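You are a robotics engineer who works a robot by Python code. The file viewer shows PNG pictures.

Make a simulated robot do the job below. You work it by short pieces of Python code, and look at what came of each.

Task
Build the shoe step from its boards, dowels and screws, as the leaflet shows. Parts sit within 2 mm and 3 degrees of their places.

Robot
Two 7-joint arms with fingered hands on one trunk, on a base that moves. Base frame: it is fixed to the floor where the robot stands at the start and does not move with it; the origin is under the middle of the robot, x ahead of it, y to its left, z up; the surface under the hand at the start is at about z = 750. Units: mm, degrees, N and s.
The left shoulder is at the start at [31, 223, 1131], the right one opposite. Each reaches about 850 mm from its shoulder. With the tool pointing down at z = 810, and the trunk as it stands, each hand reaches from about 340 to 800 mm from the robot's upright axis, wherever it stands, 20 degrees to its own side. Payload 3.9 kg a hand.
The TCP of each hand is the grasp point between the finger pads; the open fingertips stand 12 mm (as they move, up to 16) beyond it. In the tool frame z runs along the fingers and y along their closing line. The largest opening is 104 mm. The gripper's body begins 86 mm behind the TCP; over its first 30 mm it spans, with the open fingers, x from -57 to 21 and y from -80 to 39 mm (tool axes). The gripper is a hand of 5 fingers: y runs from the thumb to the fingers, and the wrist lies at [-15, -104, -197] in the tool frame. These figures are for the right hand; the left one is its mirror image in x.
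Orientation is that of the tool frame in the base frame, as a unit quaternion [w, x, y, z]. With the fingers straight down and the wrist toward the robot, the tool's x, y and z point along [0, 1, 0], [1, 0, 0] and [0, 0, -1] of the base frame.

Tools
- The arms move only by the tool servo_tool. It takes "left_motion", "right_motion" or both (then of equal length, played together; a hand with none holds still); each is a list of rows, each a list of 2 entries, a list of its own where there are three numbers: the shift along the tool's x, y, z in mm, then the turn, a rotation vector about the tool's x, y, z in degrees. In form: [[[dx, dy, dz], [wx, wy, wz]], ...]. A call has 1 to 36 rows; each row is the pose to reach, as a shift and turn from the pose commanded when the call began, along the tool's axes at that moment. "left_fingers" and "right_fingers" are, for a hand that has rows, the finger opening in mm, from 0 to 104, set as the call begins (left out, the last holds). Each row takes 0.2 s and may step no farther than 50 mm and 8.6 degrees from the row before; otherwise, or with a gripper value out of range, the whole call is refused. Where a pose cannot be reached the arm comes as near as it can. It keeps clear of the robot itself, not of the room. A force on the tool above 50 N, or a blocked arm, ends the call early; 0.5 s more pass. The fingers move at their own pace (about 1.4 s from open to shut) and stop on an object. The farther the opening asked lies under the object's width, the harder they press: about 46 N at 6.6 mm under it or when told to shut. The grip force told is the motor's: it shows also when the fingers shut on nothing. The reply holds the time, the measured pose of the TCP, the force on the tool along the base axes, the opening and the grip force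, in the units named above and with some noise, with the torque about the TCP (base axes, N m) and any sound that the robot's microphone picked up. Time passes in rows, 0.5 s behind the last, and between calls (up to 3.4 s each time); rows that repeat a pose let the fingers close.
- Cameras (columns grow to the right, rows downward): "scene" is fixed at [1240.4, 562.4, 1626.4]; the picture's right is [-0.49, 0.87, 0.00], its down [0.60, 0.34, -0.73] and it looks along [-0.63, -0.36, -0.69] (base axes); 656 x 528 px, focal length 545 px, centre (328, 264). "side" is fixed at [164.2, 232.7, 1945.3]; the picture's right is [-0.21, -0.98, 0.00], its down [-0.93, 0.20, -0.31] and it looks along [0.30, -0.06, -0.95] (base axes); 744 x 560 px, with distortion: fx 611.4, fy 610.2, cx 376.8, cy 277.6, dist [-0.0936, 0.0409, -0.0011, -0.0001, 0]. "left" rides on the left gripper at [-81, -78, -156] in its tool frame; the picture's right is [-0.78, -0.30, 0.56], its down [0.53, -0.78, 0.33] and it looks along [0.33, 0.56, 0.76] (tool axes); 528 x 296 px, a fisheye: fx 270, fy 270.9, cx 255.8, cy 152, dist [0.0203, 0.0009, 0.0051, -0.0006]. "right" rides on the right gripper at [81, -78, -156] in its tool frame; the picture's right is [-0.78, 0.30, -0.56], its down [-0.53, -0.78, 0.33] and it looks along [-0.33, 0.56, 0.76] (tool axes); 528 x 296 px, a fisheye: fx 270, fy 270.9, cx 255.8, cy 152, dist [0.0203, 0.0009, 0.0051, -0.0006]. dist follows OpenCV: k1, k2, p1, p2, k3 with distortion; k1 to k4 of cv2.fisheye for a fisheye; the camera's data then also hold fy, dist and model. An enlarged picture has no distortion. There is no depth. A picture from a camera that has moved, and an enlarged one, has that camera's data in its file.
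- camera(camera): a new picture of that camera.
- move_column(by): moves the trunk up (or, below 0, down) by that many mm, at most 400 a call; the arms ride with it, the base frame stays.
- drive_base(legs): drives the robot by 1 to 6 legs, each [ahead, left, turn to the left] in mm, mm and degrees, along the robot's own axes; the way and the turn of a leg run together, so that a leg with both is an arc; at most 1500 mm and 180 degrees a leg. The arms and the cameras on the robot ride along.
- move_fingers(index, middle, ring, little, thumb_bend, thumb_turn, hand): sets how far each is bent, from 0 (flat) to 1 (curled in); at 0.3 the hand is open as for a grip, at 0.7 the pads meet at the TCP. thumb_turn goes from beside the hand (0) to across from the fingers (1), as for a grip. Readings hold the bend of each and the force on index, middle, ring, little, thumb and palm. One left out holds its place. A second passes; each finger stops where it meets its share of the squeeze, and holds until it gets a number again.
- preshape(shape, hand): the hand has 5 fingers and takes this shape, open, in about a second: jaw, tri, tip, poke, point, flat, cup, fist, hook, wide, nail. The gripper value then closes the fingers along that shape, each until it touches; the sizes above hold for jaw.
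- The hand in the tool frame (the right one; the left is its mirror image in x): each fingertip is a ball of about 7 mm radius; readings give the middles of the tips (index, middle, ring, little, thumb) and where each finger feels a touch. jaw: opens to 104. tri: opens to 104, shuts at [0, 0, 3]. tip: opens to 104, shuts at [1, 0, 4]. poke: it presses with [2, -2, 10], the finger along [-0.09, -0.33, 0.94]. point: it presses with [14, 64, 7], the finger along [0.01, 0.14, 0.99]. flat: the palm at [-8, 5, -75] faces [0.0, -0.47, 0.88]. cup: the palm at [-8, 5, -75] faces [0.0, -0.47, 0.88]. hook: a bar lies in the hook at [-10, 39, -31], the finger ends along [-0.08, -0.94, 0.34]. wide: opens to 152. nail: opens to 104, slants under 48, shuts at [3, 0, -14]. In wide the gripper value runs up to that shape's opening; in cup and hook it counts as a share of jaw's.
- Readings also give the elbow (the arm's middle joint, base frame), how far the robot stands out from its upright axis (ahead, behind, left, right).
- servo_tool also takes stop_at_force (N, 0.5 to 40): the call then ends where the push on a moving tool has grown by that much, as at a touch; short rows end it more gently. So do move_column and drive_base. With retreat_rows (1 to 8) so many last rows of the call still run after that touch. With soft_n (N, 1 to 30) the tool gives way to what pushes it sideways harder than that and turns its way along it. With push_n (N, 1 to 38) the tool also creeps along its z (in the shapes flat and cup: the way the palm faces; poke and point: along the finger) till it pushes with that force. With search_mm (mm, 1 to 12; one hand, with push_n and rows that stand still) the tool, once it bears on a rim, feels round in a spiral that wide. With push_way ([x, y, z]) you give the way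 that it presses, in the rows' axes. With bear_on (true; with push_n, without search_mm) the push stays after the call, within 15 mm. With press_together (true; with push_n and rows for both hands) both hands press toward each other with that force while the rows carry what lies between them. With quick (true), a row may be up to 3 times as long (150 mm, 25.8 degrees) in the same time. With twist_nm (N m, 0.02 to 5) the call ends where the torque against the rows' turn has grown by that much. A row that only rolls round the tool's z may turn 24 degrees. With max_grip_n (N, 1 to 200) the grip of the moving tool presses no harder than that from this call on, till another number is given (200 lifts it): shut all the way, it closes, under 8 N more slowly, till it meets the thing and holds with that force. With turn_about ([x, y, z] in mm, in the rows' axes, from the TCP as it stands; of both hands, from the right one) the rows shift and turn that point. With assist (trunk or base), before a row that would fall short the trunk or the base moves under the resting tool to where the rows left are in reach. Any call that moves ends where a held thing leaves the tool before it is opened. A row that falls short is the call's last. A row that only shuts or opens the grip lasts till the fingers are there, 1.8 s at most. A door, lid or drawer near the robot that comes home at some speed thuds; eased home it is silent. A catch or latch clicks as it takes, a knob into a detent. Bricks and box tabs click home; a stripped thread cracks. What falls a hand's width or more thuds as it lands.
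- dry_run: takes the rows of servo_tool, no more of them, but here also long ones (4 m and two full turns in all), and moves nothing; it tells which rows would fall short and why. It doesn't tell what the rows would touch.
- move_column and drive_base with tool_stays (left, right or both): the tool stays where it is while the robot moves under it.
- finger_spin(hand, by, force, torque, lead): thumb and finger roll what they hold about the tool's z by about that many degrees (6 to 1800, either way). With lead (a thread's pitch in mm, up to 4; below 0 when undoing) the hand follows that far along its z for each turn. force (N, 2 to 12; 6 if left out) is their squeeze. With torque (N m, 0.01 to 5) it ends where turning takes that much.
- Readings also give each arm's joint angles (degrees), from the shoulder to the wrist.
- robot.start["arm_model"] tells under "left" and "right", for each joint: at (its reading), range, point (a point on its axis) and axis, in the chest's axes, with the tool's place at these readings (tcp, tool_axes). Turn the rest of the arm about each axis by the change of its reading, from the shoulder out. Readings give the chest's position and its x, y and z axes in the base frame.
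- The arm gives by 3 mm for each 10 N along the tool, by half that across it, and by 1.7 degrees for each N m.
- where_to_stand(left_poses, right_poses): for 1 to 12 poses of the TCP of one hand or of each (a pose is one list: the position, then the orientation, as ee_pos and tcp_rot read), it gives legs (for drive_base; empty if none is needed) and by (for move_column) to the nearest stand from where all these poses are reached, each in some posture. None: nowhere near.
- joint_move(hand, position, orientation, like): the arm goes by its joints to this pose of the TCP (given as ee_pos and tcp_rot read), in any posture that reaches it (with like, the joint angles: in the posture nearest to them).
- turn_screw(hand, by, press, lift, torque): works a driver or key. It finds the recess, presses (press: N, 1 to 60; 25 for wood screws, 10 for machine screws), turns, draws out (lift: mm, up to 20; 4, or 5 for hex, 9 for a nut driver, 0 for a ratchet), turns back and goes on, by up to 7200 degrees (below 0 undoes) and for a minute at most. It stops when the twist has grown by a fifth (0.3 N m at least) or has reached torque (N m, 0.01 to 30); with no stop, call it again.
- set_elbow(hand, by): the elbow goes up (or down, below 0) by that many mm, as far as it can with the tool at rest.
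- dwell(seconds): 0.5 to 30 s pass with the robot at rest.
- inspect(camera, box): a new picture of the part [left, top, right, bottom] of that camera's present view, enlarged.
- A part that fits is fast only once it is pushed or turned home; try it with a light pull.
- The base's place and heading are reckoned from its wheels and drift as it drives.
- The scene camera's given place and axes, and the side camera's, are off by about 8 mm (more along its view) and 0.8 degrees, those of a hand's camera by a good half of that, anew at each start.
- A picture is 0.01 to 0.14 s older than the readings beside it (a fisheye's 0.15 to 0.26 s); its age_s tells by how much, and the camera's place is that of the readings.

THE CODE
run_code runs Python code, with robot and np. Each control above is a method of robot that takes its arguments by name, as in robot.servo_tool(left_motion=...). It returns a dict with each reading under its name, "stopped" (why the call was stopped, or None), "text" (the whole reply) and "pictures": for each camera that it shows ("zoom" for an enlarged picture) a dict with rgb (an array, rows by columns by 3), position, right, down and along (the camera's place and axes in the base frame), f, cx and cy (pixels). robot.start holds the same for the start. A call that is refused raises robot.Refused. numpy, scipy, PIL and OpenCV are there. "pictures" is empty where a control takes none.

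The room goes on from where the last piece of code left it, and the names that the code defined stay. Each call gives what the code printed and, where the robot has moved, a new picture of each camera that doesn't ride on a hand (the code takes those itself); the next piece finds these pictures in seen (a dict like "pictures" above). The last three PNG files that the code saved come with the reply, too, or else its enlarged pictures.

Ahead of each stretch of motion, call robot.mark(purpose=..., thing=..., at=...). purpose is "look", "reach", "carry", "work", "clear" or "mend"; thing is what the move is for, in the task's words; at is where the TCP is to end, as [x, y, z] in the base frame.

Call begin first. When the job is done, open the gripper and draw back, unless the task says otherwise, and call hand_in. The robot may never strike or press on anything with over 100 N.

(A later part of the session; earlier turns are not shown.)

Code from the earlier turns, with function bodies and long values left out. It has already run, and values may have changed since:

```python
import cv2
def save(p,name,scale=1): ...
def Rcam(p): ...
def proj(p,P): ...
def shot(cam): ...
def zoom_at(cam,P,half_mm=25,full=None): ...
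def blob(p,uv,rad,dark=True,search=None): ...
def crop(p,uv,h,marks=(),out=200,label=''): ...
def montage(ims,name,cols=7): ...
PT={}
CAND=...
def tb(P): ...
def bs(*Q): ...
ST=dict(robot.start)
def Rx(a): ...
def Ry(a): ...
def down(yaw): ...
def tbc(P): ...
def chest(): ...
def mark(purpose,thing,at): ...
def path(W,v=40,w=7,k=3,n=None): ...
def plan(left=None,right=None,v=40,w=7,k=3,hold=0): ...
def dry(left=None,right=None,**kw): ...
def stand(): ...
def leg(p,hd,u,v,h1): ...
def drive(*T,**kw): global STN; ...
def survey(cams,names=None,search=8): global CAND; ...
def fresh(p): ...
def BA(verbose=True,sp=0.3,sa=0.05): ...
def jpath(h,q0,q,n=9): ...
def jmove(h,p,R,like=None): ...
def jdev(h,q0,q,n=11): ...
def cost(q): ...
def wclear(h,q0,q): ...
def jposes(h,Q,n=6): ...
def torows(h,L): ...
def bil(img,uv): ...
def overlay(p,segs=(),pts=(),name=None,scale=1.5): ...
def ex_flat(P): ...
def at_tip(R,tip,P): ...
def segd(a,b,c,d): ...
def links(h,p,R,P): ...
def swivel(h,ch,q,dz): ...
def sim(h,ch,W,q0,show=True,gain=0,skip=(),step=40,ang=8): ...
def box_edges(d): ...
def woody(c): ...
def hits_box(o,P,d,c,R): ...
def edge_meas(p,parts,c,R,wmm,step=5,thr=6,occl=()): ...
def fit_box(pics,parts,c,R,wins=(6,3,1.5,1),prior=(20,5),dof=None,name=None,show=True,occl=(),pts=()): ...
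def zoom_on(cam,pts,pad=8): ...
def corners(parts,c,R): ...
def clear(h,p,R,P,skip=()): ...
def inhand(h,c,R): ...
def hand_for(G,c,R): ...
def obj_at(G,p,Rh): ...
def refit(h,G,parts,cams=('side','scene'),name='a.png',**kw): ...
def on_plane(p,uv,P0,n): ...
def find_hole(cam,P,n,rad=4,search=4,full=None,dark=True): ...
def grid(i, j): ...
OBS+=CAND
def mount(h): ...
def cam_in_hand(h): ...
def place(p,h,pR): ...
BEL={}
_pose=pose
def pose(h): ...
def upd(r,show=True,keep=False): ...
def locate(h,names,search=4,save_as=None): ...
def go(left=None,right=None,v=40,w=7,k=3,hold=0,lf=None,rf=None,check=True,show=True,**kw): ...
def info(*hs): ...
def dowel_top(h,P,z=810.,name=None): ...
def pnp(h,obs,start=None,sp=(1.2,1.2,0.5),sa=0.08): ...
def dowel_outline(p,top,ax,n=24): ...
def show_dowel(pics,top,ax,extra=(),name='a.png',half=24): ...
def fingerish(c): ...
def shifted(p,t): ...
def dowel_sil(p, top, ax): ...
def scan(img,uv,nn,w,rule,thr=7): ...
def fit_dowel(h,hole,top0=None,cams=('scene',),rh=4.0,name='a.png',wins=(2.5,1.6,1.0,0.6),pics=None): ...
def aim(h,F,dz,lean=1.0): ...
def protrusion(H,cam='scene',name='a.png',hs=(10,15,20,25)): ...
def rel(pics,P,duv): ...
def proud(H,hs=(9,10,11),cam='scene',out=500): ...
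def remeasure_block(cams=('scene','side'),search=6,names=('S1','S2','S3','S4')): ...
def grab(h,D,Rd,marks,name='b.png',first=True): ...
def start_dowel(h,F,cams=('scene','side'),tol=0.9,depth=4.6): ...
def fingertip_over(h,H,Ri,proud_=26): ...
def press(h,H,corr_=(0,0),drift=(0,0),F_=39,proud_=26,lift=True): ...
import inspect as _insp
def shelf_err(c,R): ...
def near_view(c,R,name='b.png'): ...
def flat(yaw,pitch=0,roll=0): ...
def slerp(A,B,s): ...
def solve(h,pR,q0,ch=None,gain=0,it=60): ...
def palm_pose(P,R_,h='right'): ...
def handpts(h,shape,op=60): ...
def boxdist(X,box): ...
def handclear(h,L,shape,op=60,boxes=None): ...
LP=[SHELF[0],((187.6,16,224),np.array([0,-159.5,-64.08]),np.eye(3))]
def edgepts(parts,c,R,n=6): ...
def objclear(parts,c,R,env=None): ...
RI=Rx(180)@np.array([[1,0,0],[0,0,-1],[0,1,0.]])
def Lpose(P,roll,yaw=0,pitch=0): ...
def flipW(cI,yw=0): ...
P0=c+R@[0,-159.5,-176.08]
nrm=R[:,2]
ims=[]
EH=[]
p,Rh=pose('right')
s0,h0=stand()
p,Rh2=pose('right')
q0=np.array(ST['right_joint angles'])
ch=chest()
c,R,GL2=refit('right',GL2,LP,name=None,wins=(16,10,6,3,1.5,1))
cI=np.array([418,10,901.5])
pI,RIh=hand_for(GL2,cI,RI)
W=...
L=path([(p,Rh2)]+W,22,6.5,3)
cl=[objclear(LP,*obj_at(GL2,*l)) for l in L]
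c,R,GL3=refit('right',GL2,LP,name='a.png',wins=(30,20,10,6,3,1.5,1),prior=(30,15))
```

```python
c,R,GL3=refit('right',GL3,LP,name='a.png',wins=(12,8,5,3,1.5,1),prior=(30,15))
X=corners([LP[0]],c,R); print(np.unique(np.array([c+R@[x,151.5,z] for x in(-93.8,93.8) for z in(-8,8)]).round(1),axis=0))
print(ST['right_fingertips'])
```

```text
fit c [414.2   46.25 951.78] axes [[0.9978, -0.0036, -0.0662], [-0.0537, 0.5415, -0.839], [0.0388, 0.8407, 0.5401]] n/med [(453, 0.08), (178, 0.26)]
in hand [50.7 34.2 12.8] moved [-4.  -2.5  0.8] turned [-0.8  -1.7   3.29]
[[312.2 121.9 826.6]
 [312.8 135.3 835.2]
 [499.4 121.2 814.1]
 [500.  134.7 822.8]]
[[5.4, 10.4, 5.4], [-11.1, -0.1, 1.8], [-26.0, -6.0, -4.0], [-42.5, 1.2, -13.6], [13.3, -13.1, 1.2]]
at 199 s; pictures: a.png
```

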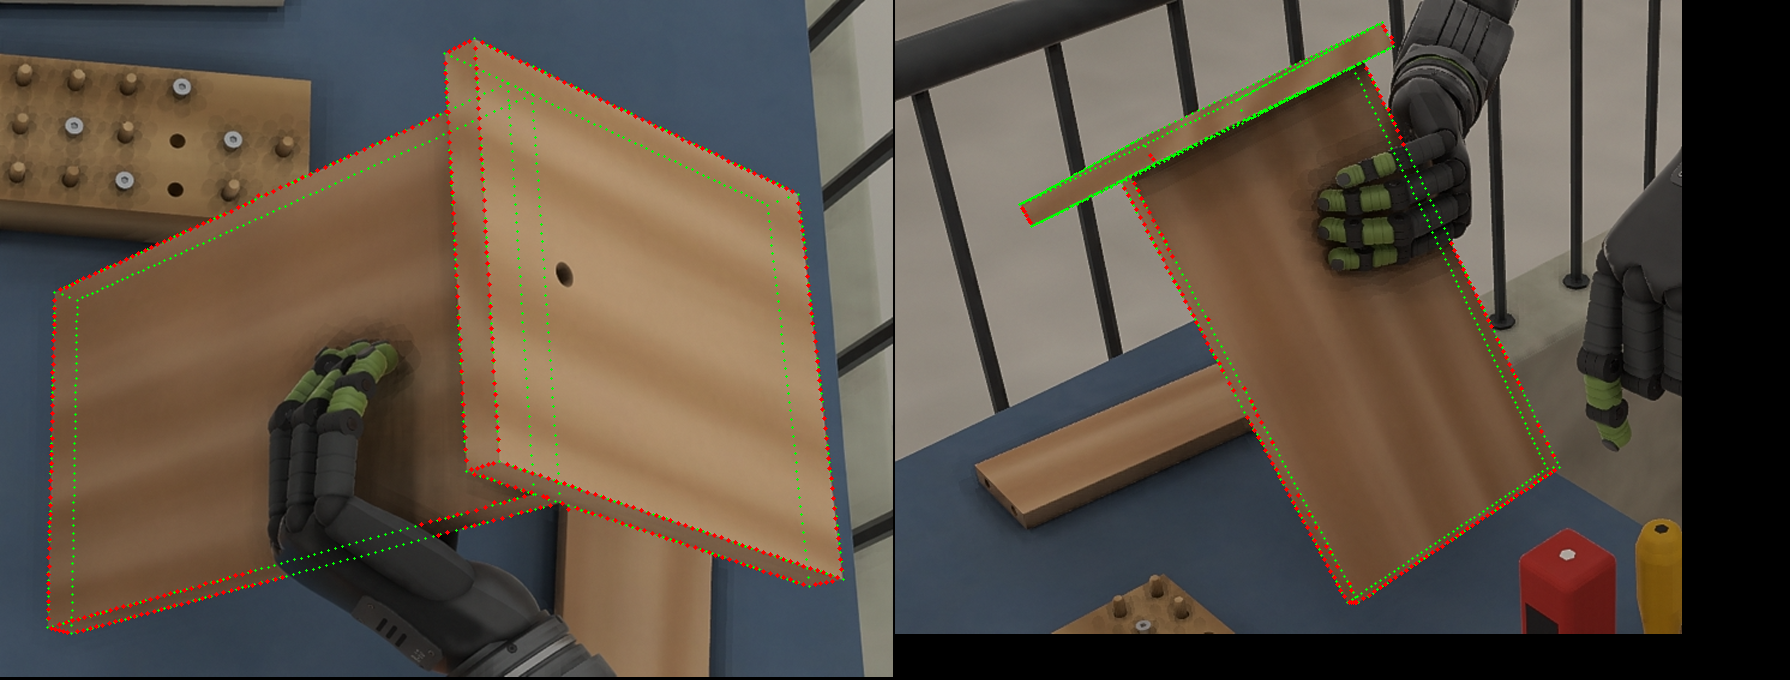

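```python
p,Rh=pose('right')
Q=Ry(-3.6); c2=p+Q@(c-p); R2=Q@R
E=np.array([c2+R2@[x,151.5,-8] for x in(-93.8,93.8)]); print(E)
d=np.array([415-E[:,0].mean(),-35,758-E[:,2].min()]); print(d)
q,log=sim('right',chest(),[(p,Rh),(p+d,Q@Rh),(p+d+[0,110,25],Q@Rh)],ST['right_joint angles'],step=25)
go(right=[(p+d,Q@Rh)],v=12,w=2)
go(right=[(p+d+[0,0,-22],Q@Rh)],v=3,k=1,stop_at_force=8)
c,R,GL3=refit('right',GL3,LP,name='a.png',wins=(12,8,5,3,1.5,1),prior=(30,15))
E=np.array([c+R@[x,151.5,-8] for x in(-93.8,93.8)]); print(E,ST['right_fingertips'])
```

```text
[[323.59 121.9  821.17]
 [511.19 121.22 820.54]]
[ -2.39 -35.   -62.54]
  [401. -18. 943.] [-11  55 -29 111  14  18 -69] err 0.0 elbow [ -54. -236. 1075.] clear (82, 'elbow', 'handrail')
  [401.  92. 968.] [ -9  41 -33 121   9  -1 -76] err 0.0 elbow [ -48. -177. 1013.] clear (90, 'elbow', 'handrail')
t=200.5  {'right_touch': [[7.5, 8.4, 5.4], [-7.0, -4.0, 3.0], None, None, [11.0, -9.3, 1.7]]}
right p [401.1 -18.2 943.2] read-p [-0.6  0.8 -0.1] dR [0.1 0.  0.2] F [  0.1  -0.3 -10.9] M [ 0.35  0.12 -0.01] gap 0.1 grip 46.2 ff [34.7, 4.5, 0.0, 0.0, 50.0, 6.8] q [-11, 56, -29, 111, 14, 18, -69] elb [ -57. -236. 1078.]
t=202.5  {'right_touch': [[8.4, 7.6, 5.6], [-6.9, -5.6, 0.4], None, None, [11.3, -10.4, 1.1]]}
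right p [401.1 -18.2 921.2] read-p [-2.   1.6  0.3] dR [ 0.7 -0.1  0.2] F [ 1.  -2.3 -5.5] M [0.73 0.16 0.03] gap 0.1 grip 46.0 ff [38.7, 2.5, 0.0, 0.0, 58.4, 14.0] q [-10, 53, -31, 107, 13, 21, -69] elb [ -53. -227. 1064.]
fit c [415.46  16.83 871.33] axes [[1.0, -0.0002, 0.0], [0.0001, 0.6408, -0.7677], [0.0001, 0.7677, 0.6408]] n/med [(422, 0.09), (420, 0.14)]
in hand [46.9 39.4 13. ] moved [-3.8  5.3  0.2] turned [-0.09 -0.06  7.07]
[[321.68 107.79 749.9 ]
 [509.28 107.75 749.9 ]] [[5.4, 10.4, 5.4], [-11.1, -1.8, 0.6], [-26.0, -6.0, -4.0], [-42.7, 0.7, -13.2], [15.2, -13.1, 1.0]]
at 203 s; pictures: scene, side, a.png
```

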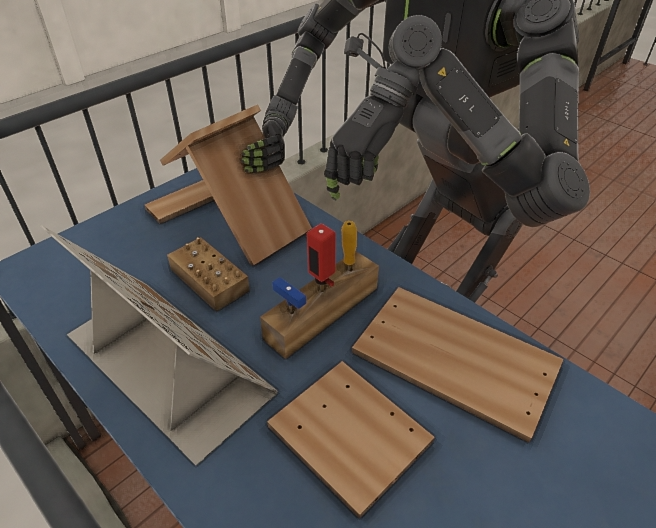

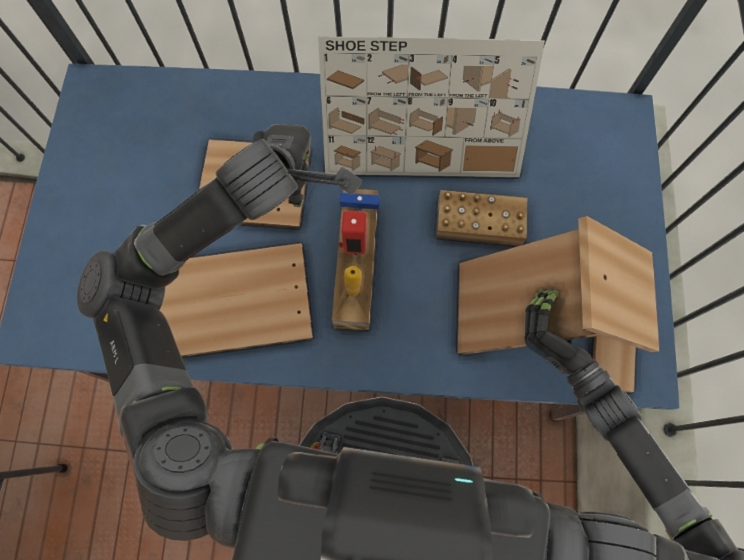

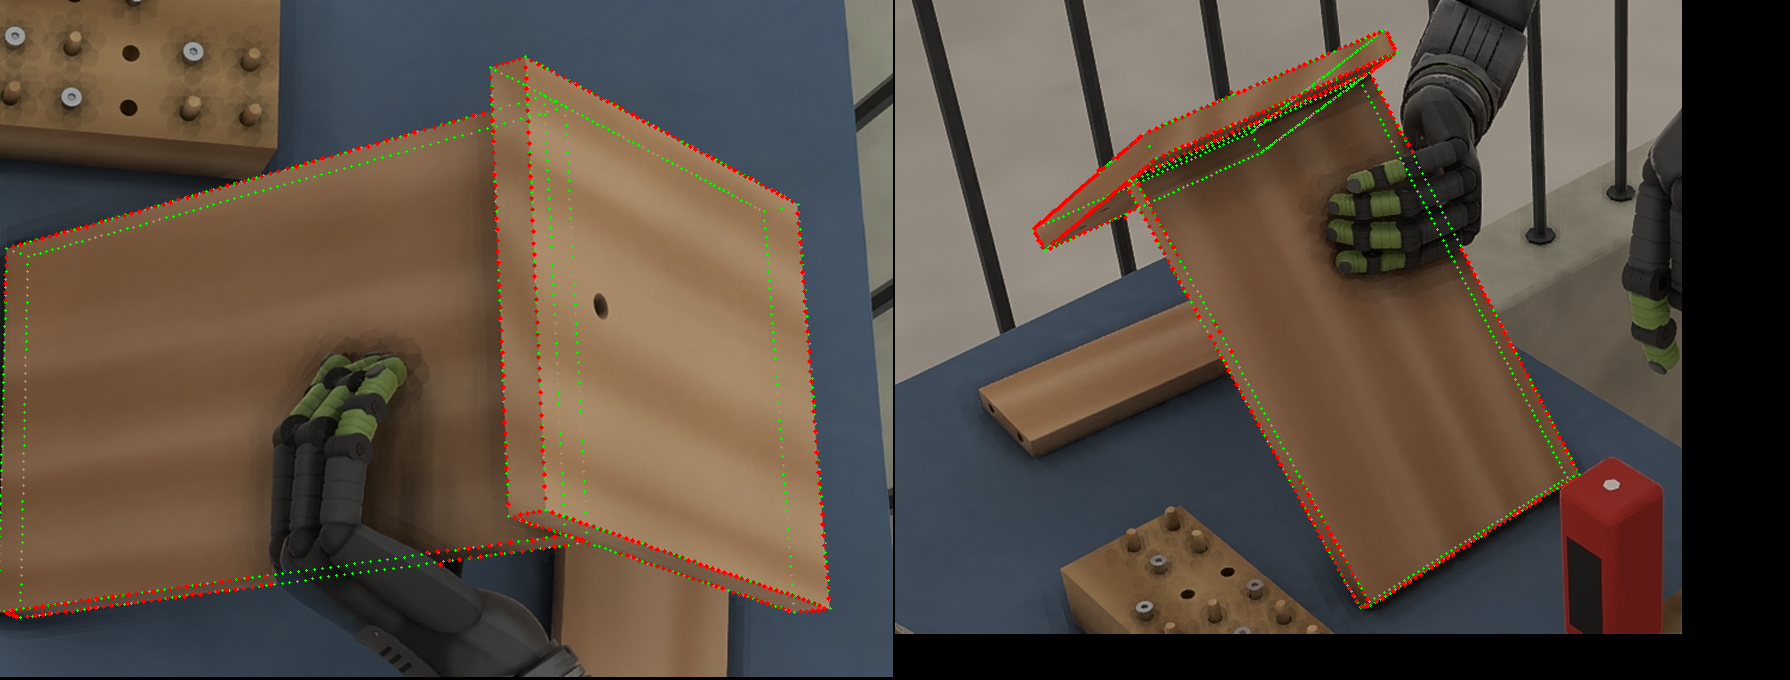

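```python
p,Rh=pose('right'); e0=E.mean(0)
W=[(e0+Rx(-a)@(p-e0)+[0,-0.55*a,1],Rx(-a)@Rh) for a in(7,14,21,28)]
q,log=sim('right',chest(),[(p,Rh)]+W,ST['right_joint angles'],step=25)
go(right=W,v=12,w=3,hold=1)
c,R,GL3=refit('right',GL3,LP,name='a.png',wins=(20,12,8,5,3,1.5,1),prior=(30,15))
E=np.array([c+R@[x,151.5,-8] for x in(-93.8,93.8)]); print(E,ST['right_fingertips'])
```

```text
[401.  -0. 936.] [-10  54 -30 114  11  10 -73] err 0.0 elbow [ -52. -230. 1066.] clear (87, 'elbow', 'handrail')
  [401.  19. 948.] [ -9  53 -31 119   8   0 -77] err 0.0 elbow [ -49. -228. 1062.] clear (89, 'elbow', 'handrail')
  [401.  40. 956.] [ -6  51 -34 124   5 -11 -80] err 0.0 elbow [ -40. -223. 1054.] clear (91, 'elbow', 'handrail')
  [401.  62. 961.] [ -3  49 -38 127   2 -21 -84] err 0.0 elbow [ -27. -214. 1043.] clear (97, 'elbow', 'handrail')
t=205.5  {'right_touch': [[8.0, 8.9, 4.5], [-6.7, -5.7, 1.6], None, None, [12.8, -9.2, 1.0]]}
right p [401.1  61.5 961.3] read-p [-2.2  1.8 -1. ] dR [ 0.  -0.2  0.1] F [-1.1  1.3 -6.5] M [ 0.65 -0.04  0.01] gap 0.4 grip 45.9 ff [40.9, 3.6, 0.0, 0.0, 56.5, 14.7] q [-4, 48, -37, 127, 3, -21, -86] elb [ -33. -210. 1046.]
fit c [415.46  69.04 900.14] axes [[1.0, 0.0066, 0.0005], [-0.0009, 0.2019, -0.9794], [-0.0065, 0.9794, 0.2019]] n/med [(416, 0.11), (462, 0.16)]
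in hand [47.5 39.8 12.9] moved [ 0.6  0.3 -0. ] turned [-0.31 -0.23 -0.2 ]
[[321.58  91.18 750.11]
 [509.18  92.41 750.19]] [[5.4, 10.4, 5.4], [-11.1, -1.8, 0.6], [-26.0, -6.0, -4.0], [-42.7, 0.7, -13.2], [14.9, -11.9, 1.2]]
at 206 s; pictures: scene, side, a.png
```

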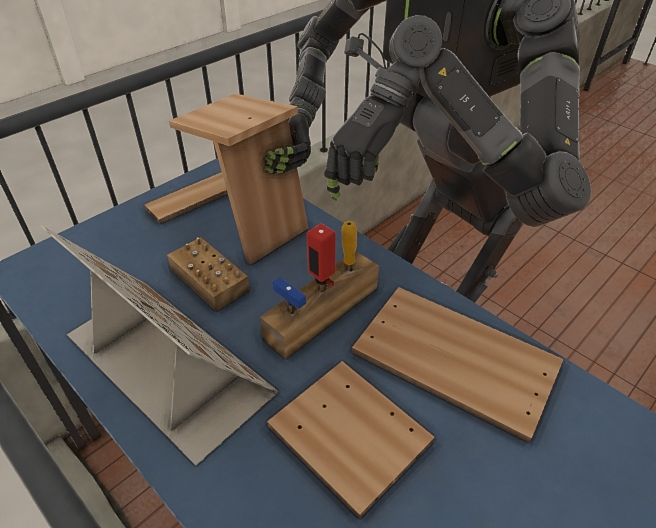

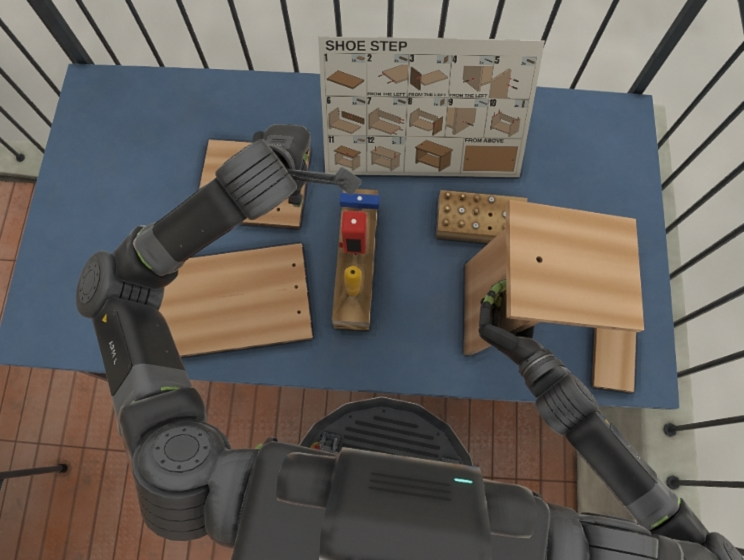

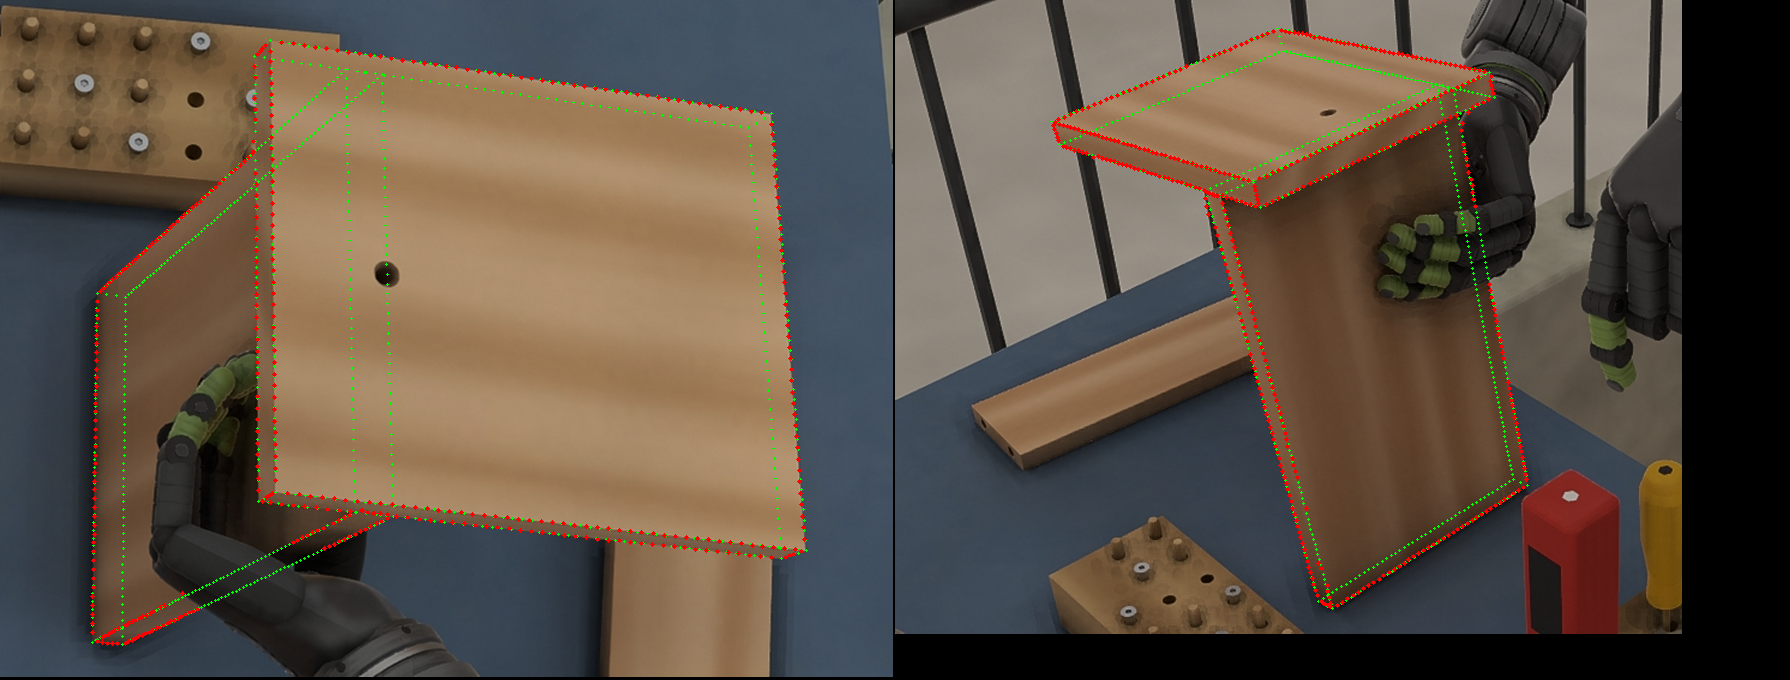

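```python
p,Rh=pose('right'); e0=E.mean(0); ti=np.array([5.4,10.4,5.4]); th0=np.degrees(np.arcsin(R[1,1]))
Xi=p+Rh@ti; print('index in shelf',R.T@(Xi-c),th0)
W=[]
for s,a,b in((0.25,4,2),(0.5,8,10),(0.75,10.5,21),(1,th0,33)):
    Xs=Xi-R[:,1]*7*np.radians(b); Xn=e0+Rx(-a)@(Xs-e0)+[0,0,-min(1,2*s)*6]; Rn=Rx(b-a)@Rh; W.append((Xn-Rn@ti,Rn))
print([w[0].round(1) for w in W])
go(right=W,v=6,w=2.5,hold=1)
c=e0+Rx(-th0)@(c-e0); R=Rx(-th0)@R
c,R,GL3=refit('right',inhand('right',c,R),LP,name='a.png',wins=(20,12,8,5,3,1.5,1),prior=(30,15))
E=np.array([c+R@[x,151.5,-8] for x in(-93.8,93.8)]); print(E,ST['right_fingertips'])
```

```text
index in shelf [ -8.66 -50.4    8.63] 11.647141582252491
[array([401.1,  75.9, 960. ]), array([401.1,  89.3, 957.8]), array([401.1,  96.8, 957.8]), array([401.1,  99.4, 957.4])]
t=209.2  {'right_touch': [[7.1, 6.2, 4.3], [-10.8, 1.6, 5.3], [-24.8, -0.3, -1.5], None, [2.3, -11.0, 2.2]]}
right p [401.1  99.4 957.4] read-p [-0.2  0.3  1.8] dR [-1.2 -0.3  0.2] F [-0.8 -0.6  1.4] M [-0.03  0.12 -0.01] gap 1.0 grip 46.1 ff [29.4, 9.6, 8.2, 0.4, 49.2, 0.7] q [-7, 40, -36, 122, 5, -7, -79] elb [ -43. -174. 1013.]
fit c [416.52  98.18 901.88] axes [[1.0, -0.0073, 0.0013], [0.0013, 0.0086, -1.0], [0.0073, 0.9999, 0.0086]] n/med [(313, 0.12), (466, 0.14)]
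in hand [54.8 10.2 14.6] moved [ 0.1 -1.6  1.1] turned [0.81 0.05 0.49]
[[322.87  92.17 750.2 ]
 [510.46  90.8  750.44]] [[6.2, 10.0, 5.8], [-12.4, 5.4, 5.1], [-24.7, 3.7, -0.8], [-42.7, 0.7, -13.2], [4.4, -15.3, 2.7]]
at 209 s; pictures: scene, side, a.png
```

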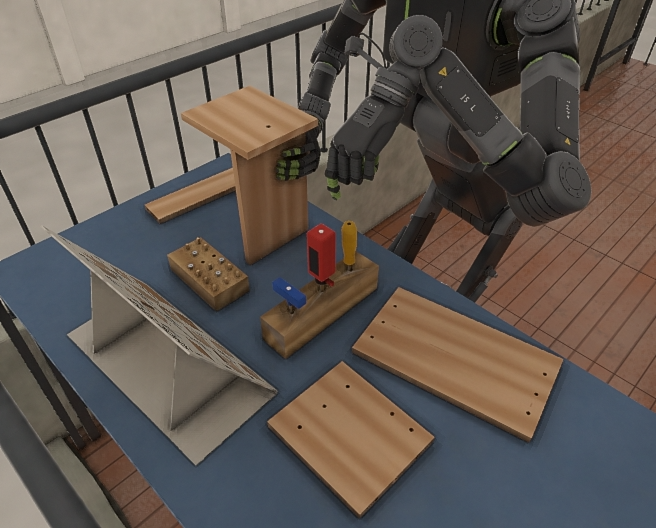

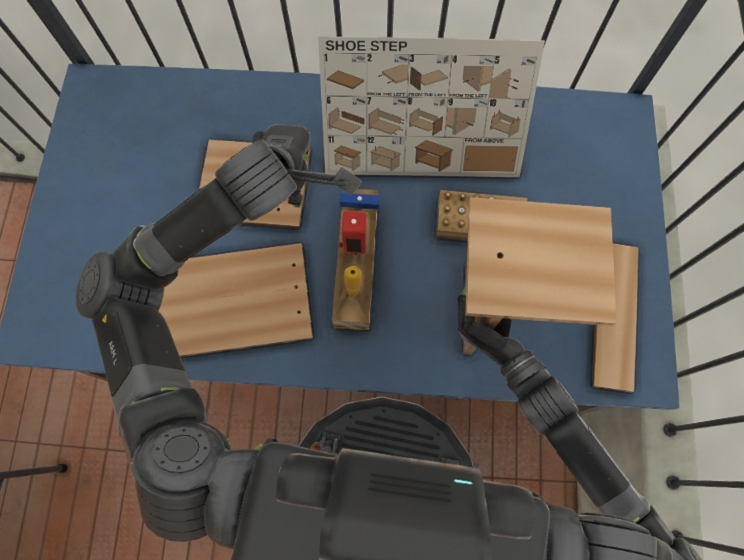

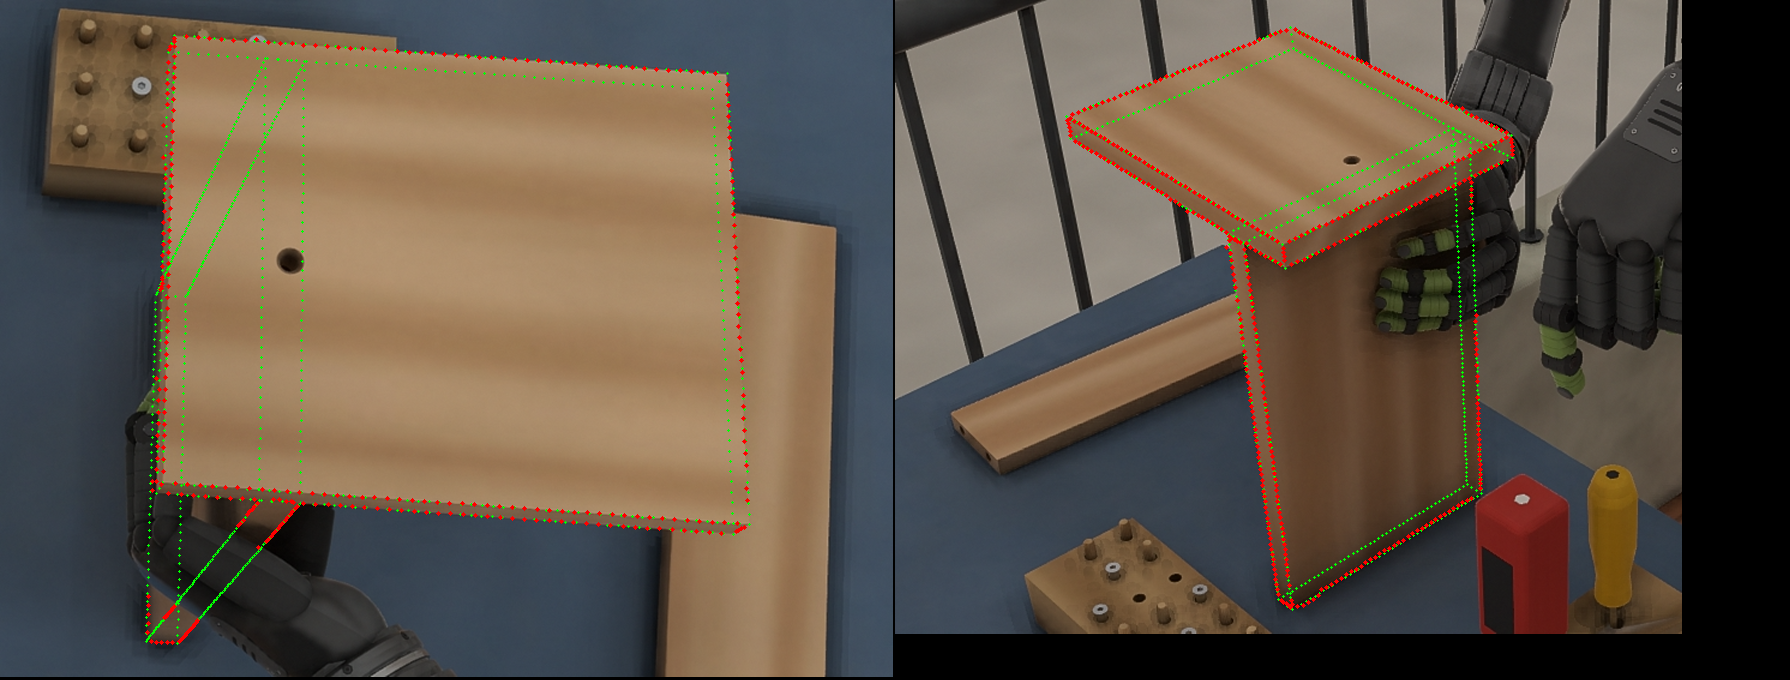

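```python
cL,RL=c.copy(),R.copy()
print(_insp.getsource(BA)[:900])
survey(['left'],['B_f','B_s','B_b','B_r1','B_r2','key','drv','S1','S2','S3','S4','T_r1','T_rs','T_r2'],search=8)
print([(k,o['n']) for k,o in enumerate(CAND)])
p_=shot('left'); save(p_,'b.png',2)
ims=[]
for cam in('scene','side'):
    q=zoom_on(cam,[[470,300,790],[525,355,790],[470,300,985],[525,355,985]]); im=q['rgb']; cv=np.zeros((660,760,3),np.uint8); cv[:im.shape[0],:im.shape[1]]=im[:660,:760]; ims.append(cv)
montage(ims,'c.png',2)
```

```text
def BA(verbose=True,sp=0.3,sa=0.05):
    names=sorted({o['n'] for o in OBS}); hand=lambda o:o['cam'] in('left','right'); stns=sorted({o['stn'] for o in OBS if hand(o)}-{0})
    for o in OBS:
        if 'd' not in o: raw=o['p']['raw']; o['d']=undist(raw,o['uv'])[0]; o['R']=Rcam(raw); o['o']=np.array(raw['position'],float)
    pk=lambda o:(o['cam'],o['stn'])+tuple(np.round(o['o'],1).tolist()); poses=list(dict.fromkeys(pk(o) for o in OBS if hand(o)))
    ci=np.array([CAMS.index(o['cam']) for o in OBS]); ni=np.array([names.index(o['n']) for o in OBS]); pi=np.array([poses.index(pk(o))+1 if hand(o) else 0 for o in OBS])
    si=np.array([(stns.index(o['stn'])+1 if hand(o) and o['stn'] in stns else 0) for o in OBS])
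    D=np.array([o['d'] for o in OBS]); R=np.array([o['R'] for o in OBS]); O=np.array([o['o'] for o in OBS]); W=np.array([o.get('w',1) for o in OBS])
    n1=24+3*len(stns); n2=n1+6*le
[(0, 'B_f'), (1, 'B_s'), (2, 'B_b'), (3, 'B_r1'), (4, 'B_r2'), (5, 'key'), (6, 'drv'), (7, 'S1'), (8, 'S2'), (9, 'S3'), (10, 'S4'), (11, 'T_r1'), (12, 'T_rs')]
at 209 s; pictures: a.png, b.png, c.png
```

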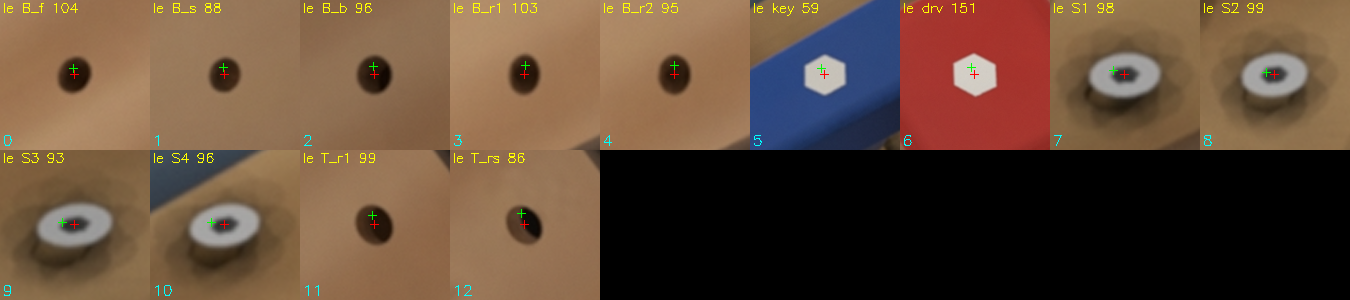

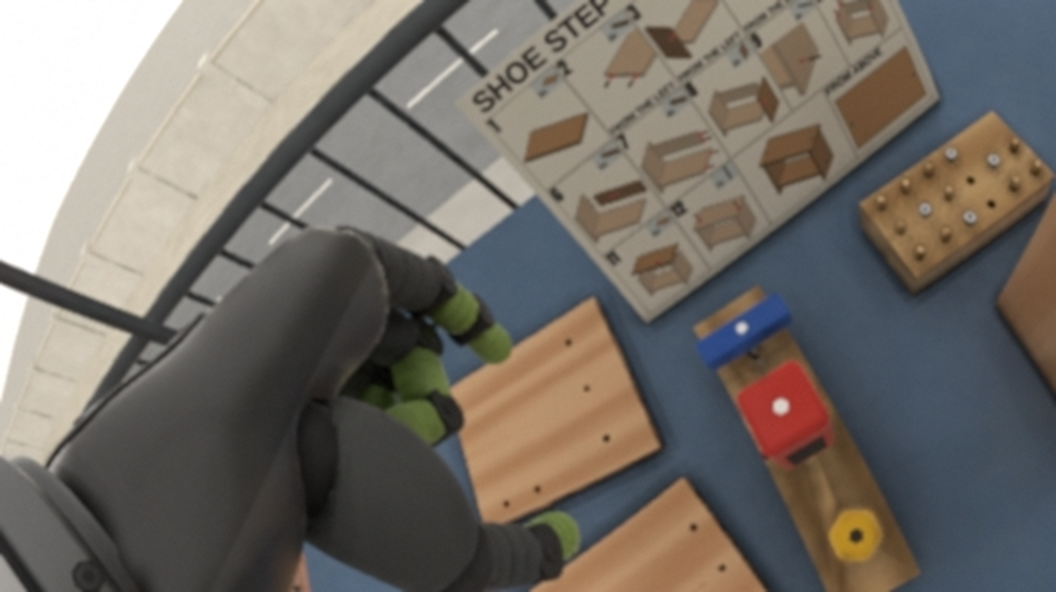

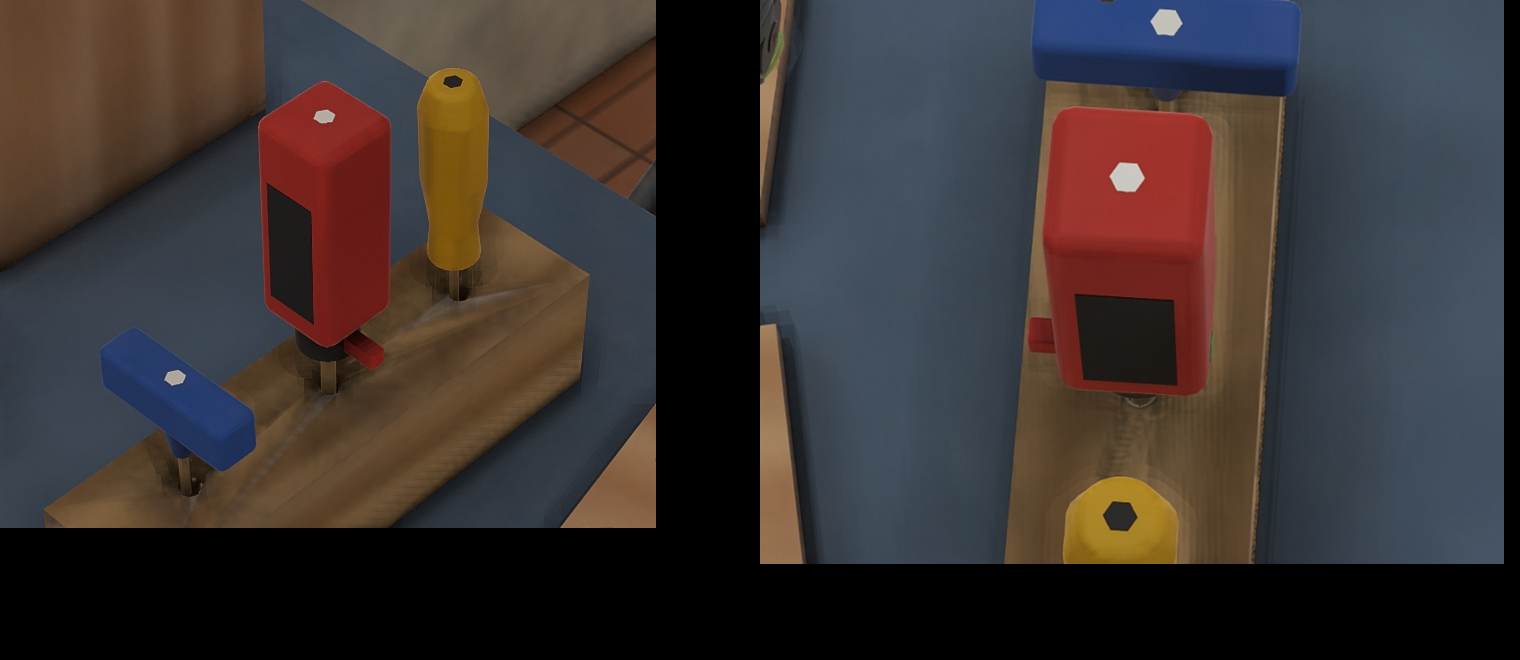

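```python
bel=dict(BEL); pm_old=_pose('right')
OBS+=[o for k,o in enumerate(CAND) if k not in(12,)]; e=BA(); print(tb(PT['drv']),{n:tb(PT[n]).round(1) for n in('S1','S2','S3','S4')})
pm_new=_pose('right'); BEL['right']=(bel['right'][0]+pm_new[0]-pm_old[0],pm_new[1]@pm_old[1].T@bel['right'][1]); BEL.pop('left',None); info()
GL3=inhand('right',cL,RL)
ims=[]
for cam,P,hm in(('scene',[498,345,845],30),('side',[498,329,860],45),('left',[498,329,880],50)):
    q=zoom_at(cam,bs(P),hm); ims.append(cv2.resize(q['rgb'],(600,600)))
montage(ims,'b.png',3)
DRV=[((44,44,110),np.array([0,0,-55.]),np.eye(3))]
pics=[zoom_on(k,corners(DRV,tb(PT['drv']),np.eye(3)),pad=14) for k in('scene','side','left')]
ims=[overlay(q,[(tb(PT['drv'])+c0+a_,tb(PT['drv'])+c0+b_) for d,c0,R0 in DRV for a_,b_,_,_ in box_edges(d)],[[498,330,z] for z in(820,830,840,850,860)],scale=1) for q in pics]
montage([np.pad(im,((0,660-im.shape[0]),(0,760-im.shape[1]),(0,0))) for im in ims],'a.png',3)
```

```text
side [ 2.08  3.14  1.33 -0.4   0.12 -0.04] rms 0.04
scene [ 3.16  6.31 -4.16  0.19  0.62  0.19] rms 0.03
left [-0.3  -7.9   9.47  0.21 -0.67 -0.02] rms 0.04
right [-2.45  1.44 -0.98 -0.41  0.15 -0.37] rms 0.06
stands {2: array([-0.06,  7.55,  0.3 ]), 3: array([1.49, 6.91, 0.33])} cost 21
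worst [('right', 'A_r2', 37, 0.1), ('left', 'A_f', 77, 0.09), ('side', 'A_r1', 5, 0.08), ('left', 'oS3', 81, 0.08)]
   ('left', 0, 483.9, -99.8, 1085.3) [ 0.3  -0.98  0.4   0.07  0.03  0.02]
   ('left', 1, 358.3, -37.6, 1085.1) [ 0.17  0.62 -0.   -0.04  0.05 -0.  ]
   ('right', 1, 239.1, -48.8, 1193.5) [-0.02  0.33  1.02 -0.06 -0.   -0.02]
   ('left', 2, 469.1, -47.0, 1159.2) [ 0.8  -0.65 -0.51  0.05 -0.05  0.04]
   ('left', 2, 478.4, -59.1, 1007.1) [-1.3   0.46 -0.16 -0.04  0.   -0.03]
   ('left', 3, 492.1, 190.7, 1278.9) [ 0.29  0.18  0.41  0.02 -0.02 -0.01]
[497.12 329.08 976.45] {'S1': array([575.9,  94.4, 805.4]), 'S2': array([607.3, 123.5, 805.5]), 'S3': array([604.6,  33.5, 805.4]), 'S4': array([635.7,  62.5, 805.5])}
left p [ 500.4  403.5 1123.4] read-p [0. 0. 0.] dR [0. 0. 0.] F [ 0.5 -0.3 -0.2] M [-0.    0.01  0.01] gap 58.0 grip 0.1 ff [0.1, 0.0, 0.0, 0.0, 0.1, 0.0] q [53, 41, -32, 123, 42, -112, 52] elb [ 305.  634. 1130.]
right p [402.9  99.2 957.4] read-p [-0.2  0.3  1.8] dR [-1.2 -0.3  0.2] F [-0.8 -0.6  1.4] M [-0.03  0.12 -0.01] gap 1.0 grip 46.1 ff [29.4, 9.6, 8.2, 0.4, 49.2, 0.7] q [-7, 40, -36, 122, 5, -7, -79] elb [ -41. -175. 1013.]
at 209 s; pictures: b.png
```

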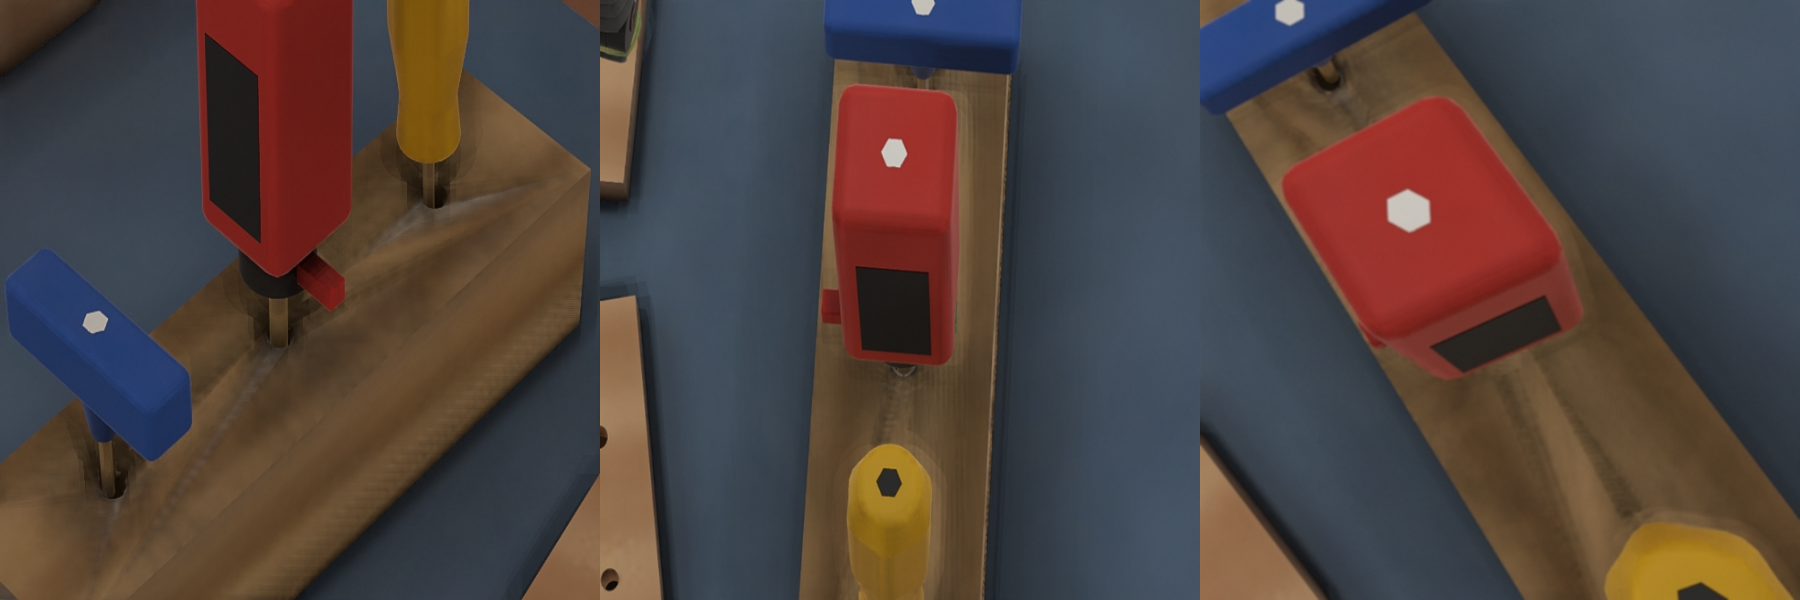

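```python
def pads(ims,name,cols=2,H=620,Wd=760):
    out=[]
    for im in ims:
        s=min(1,H/im.shape[0],Wd/im.shape[1]); im=cv2.resize(im,None,fx=s,fy=s,interpolation=cv2.INTER_AREA) if s<1 else im
        cv=np.zeros((H,Wd,3),np.uint8); cv[:im.shape[0],:im.shape[1]]=im[:H,:Wd]; out.append(cv)
    montage(out,name,cols)
pads(ims,'a.png')
```

```text
at 209 s; pictures: a.png
```

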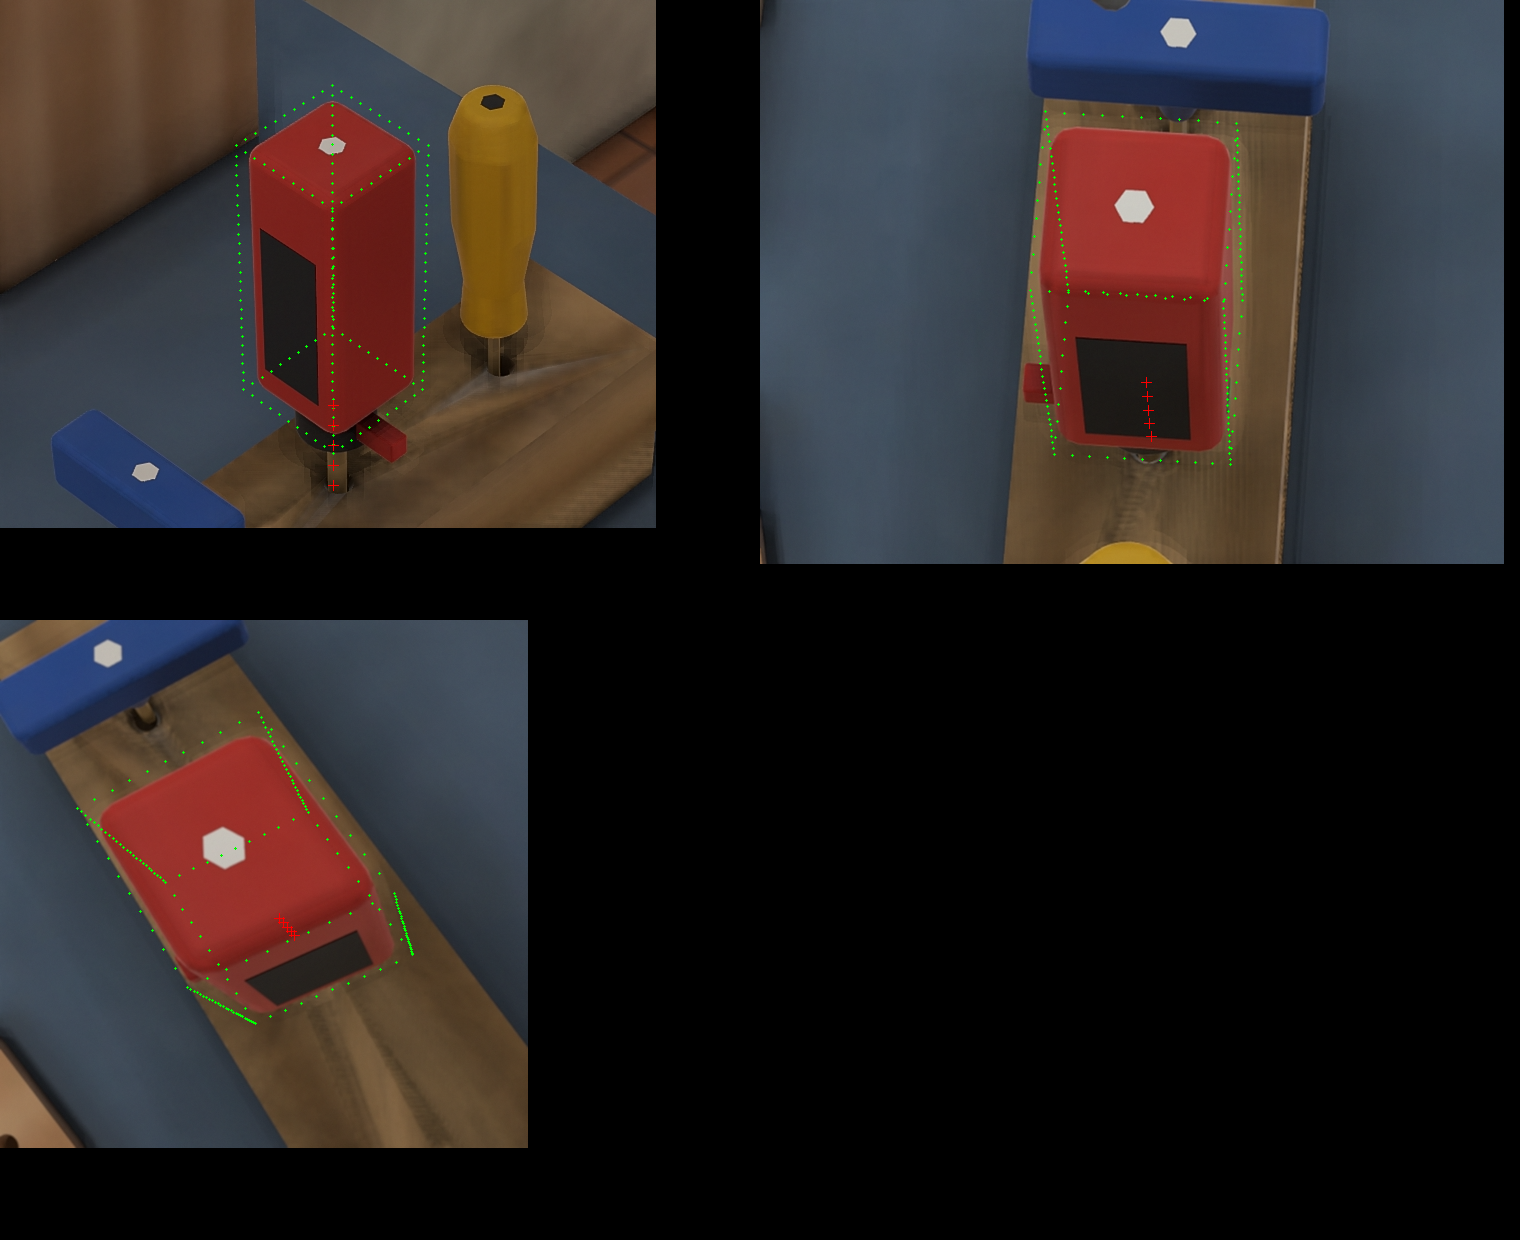

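```python
DT=tb(PT['drv']); mark('reach','electric driver',[DT[0],DT[1],909])
bel=dict(BEL); r=upd(robot.preshape(shape='jaw',hand='left')); BEL['right']=bel['right']
q,log=sim('left',chest(),[pose('left'),(DT+[0,5,60],down(0)),(DT+[0,0,22],down(0)),(DT+[0,0,-68],down(0))],ST['left_joint angles'],skip=('drv',))
go(left=[(DT+[0,8,70],down(0)),(DT+[0,0,22],down(0))],v=25,lf=60,max_grip_n=200,hold=2)
locate('left',['S1','S2','S3','S4','key','drv','B_f','B_s','B_b'],save_as='a.png'); print(ST['left_fingertips'])
pads([zoom_at(k,bs(DT),90)['rgb'] for k in('scene','left')],'b.png')
```

```text
t=210.1  {'right_touch': [[7.2, 5.9, 5.0], [-5.6, 2.5, 4.9], [-25.6, -2.1, -1.9], None, [4.0, -11.2, 2.0]]}
  [ 497.  334. 1036.] [  46   32  -45  120   27 -105   59] err 0.0 elbow [ 301.  597. 1086.] clear (149, 'hand', 'sdrv')
  [497. 329. 998.] [  42   33  -47  119   23 -100   60] err 0.0 elbow [ 288.  600. 1071.] clear (116, 'hand', 'sdrv')
  [497. 329. 908.] [ 34  33 -52 112  15 -87  62] err 0.0 elbow [ 255.  607. 1044.] clear (47, 'hand', 'sdrv')
t=212.7  {'left_mean force': [0.38, -0.23, -0.43], 'right_mean force': [-0.73, -0.84, -0.36], 'right_touch': [[6.7, 5.8, 5.0], [-8.9, 1.9, 5.6], [-24.6, -1.3, -3.3], None, [3.0, -10.9, 1.6]]}
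left p [497.1 329.1 998.5] read-p [-1.5 -2.7 -2.9] dR [0.1 0.1 0.1] F [ 0.4 -0.4 -0.9] M [ 0.03 -0.   -0.01] gap 59.8 grip 0.1 ff [0.1, 0.0, 0.0, 0.0, 0.0, 0.0] q [47, 35, -53, 119, 26, -99, 65] elb [ 299.  612. 1086.]
pnp left off the reading [-0.68  0.4   1.62  0.07  0.06  0.13] res [0.03 0.01 0.   0.08 0.07 0.11 0.1  0.08]
left at [494.96 326.8  997.22]
[[-5.6, 37.7, 4.1], [11.0, 37.9, 3.9], [26.7, 36.8, 0.9], [43.6, 39.5, -12.9], [-0.5, -37.6, 2.8]]
at 213 s; pictures: scene, side, a.png, b.png
```

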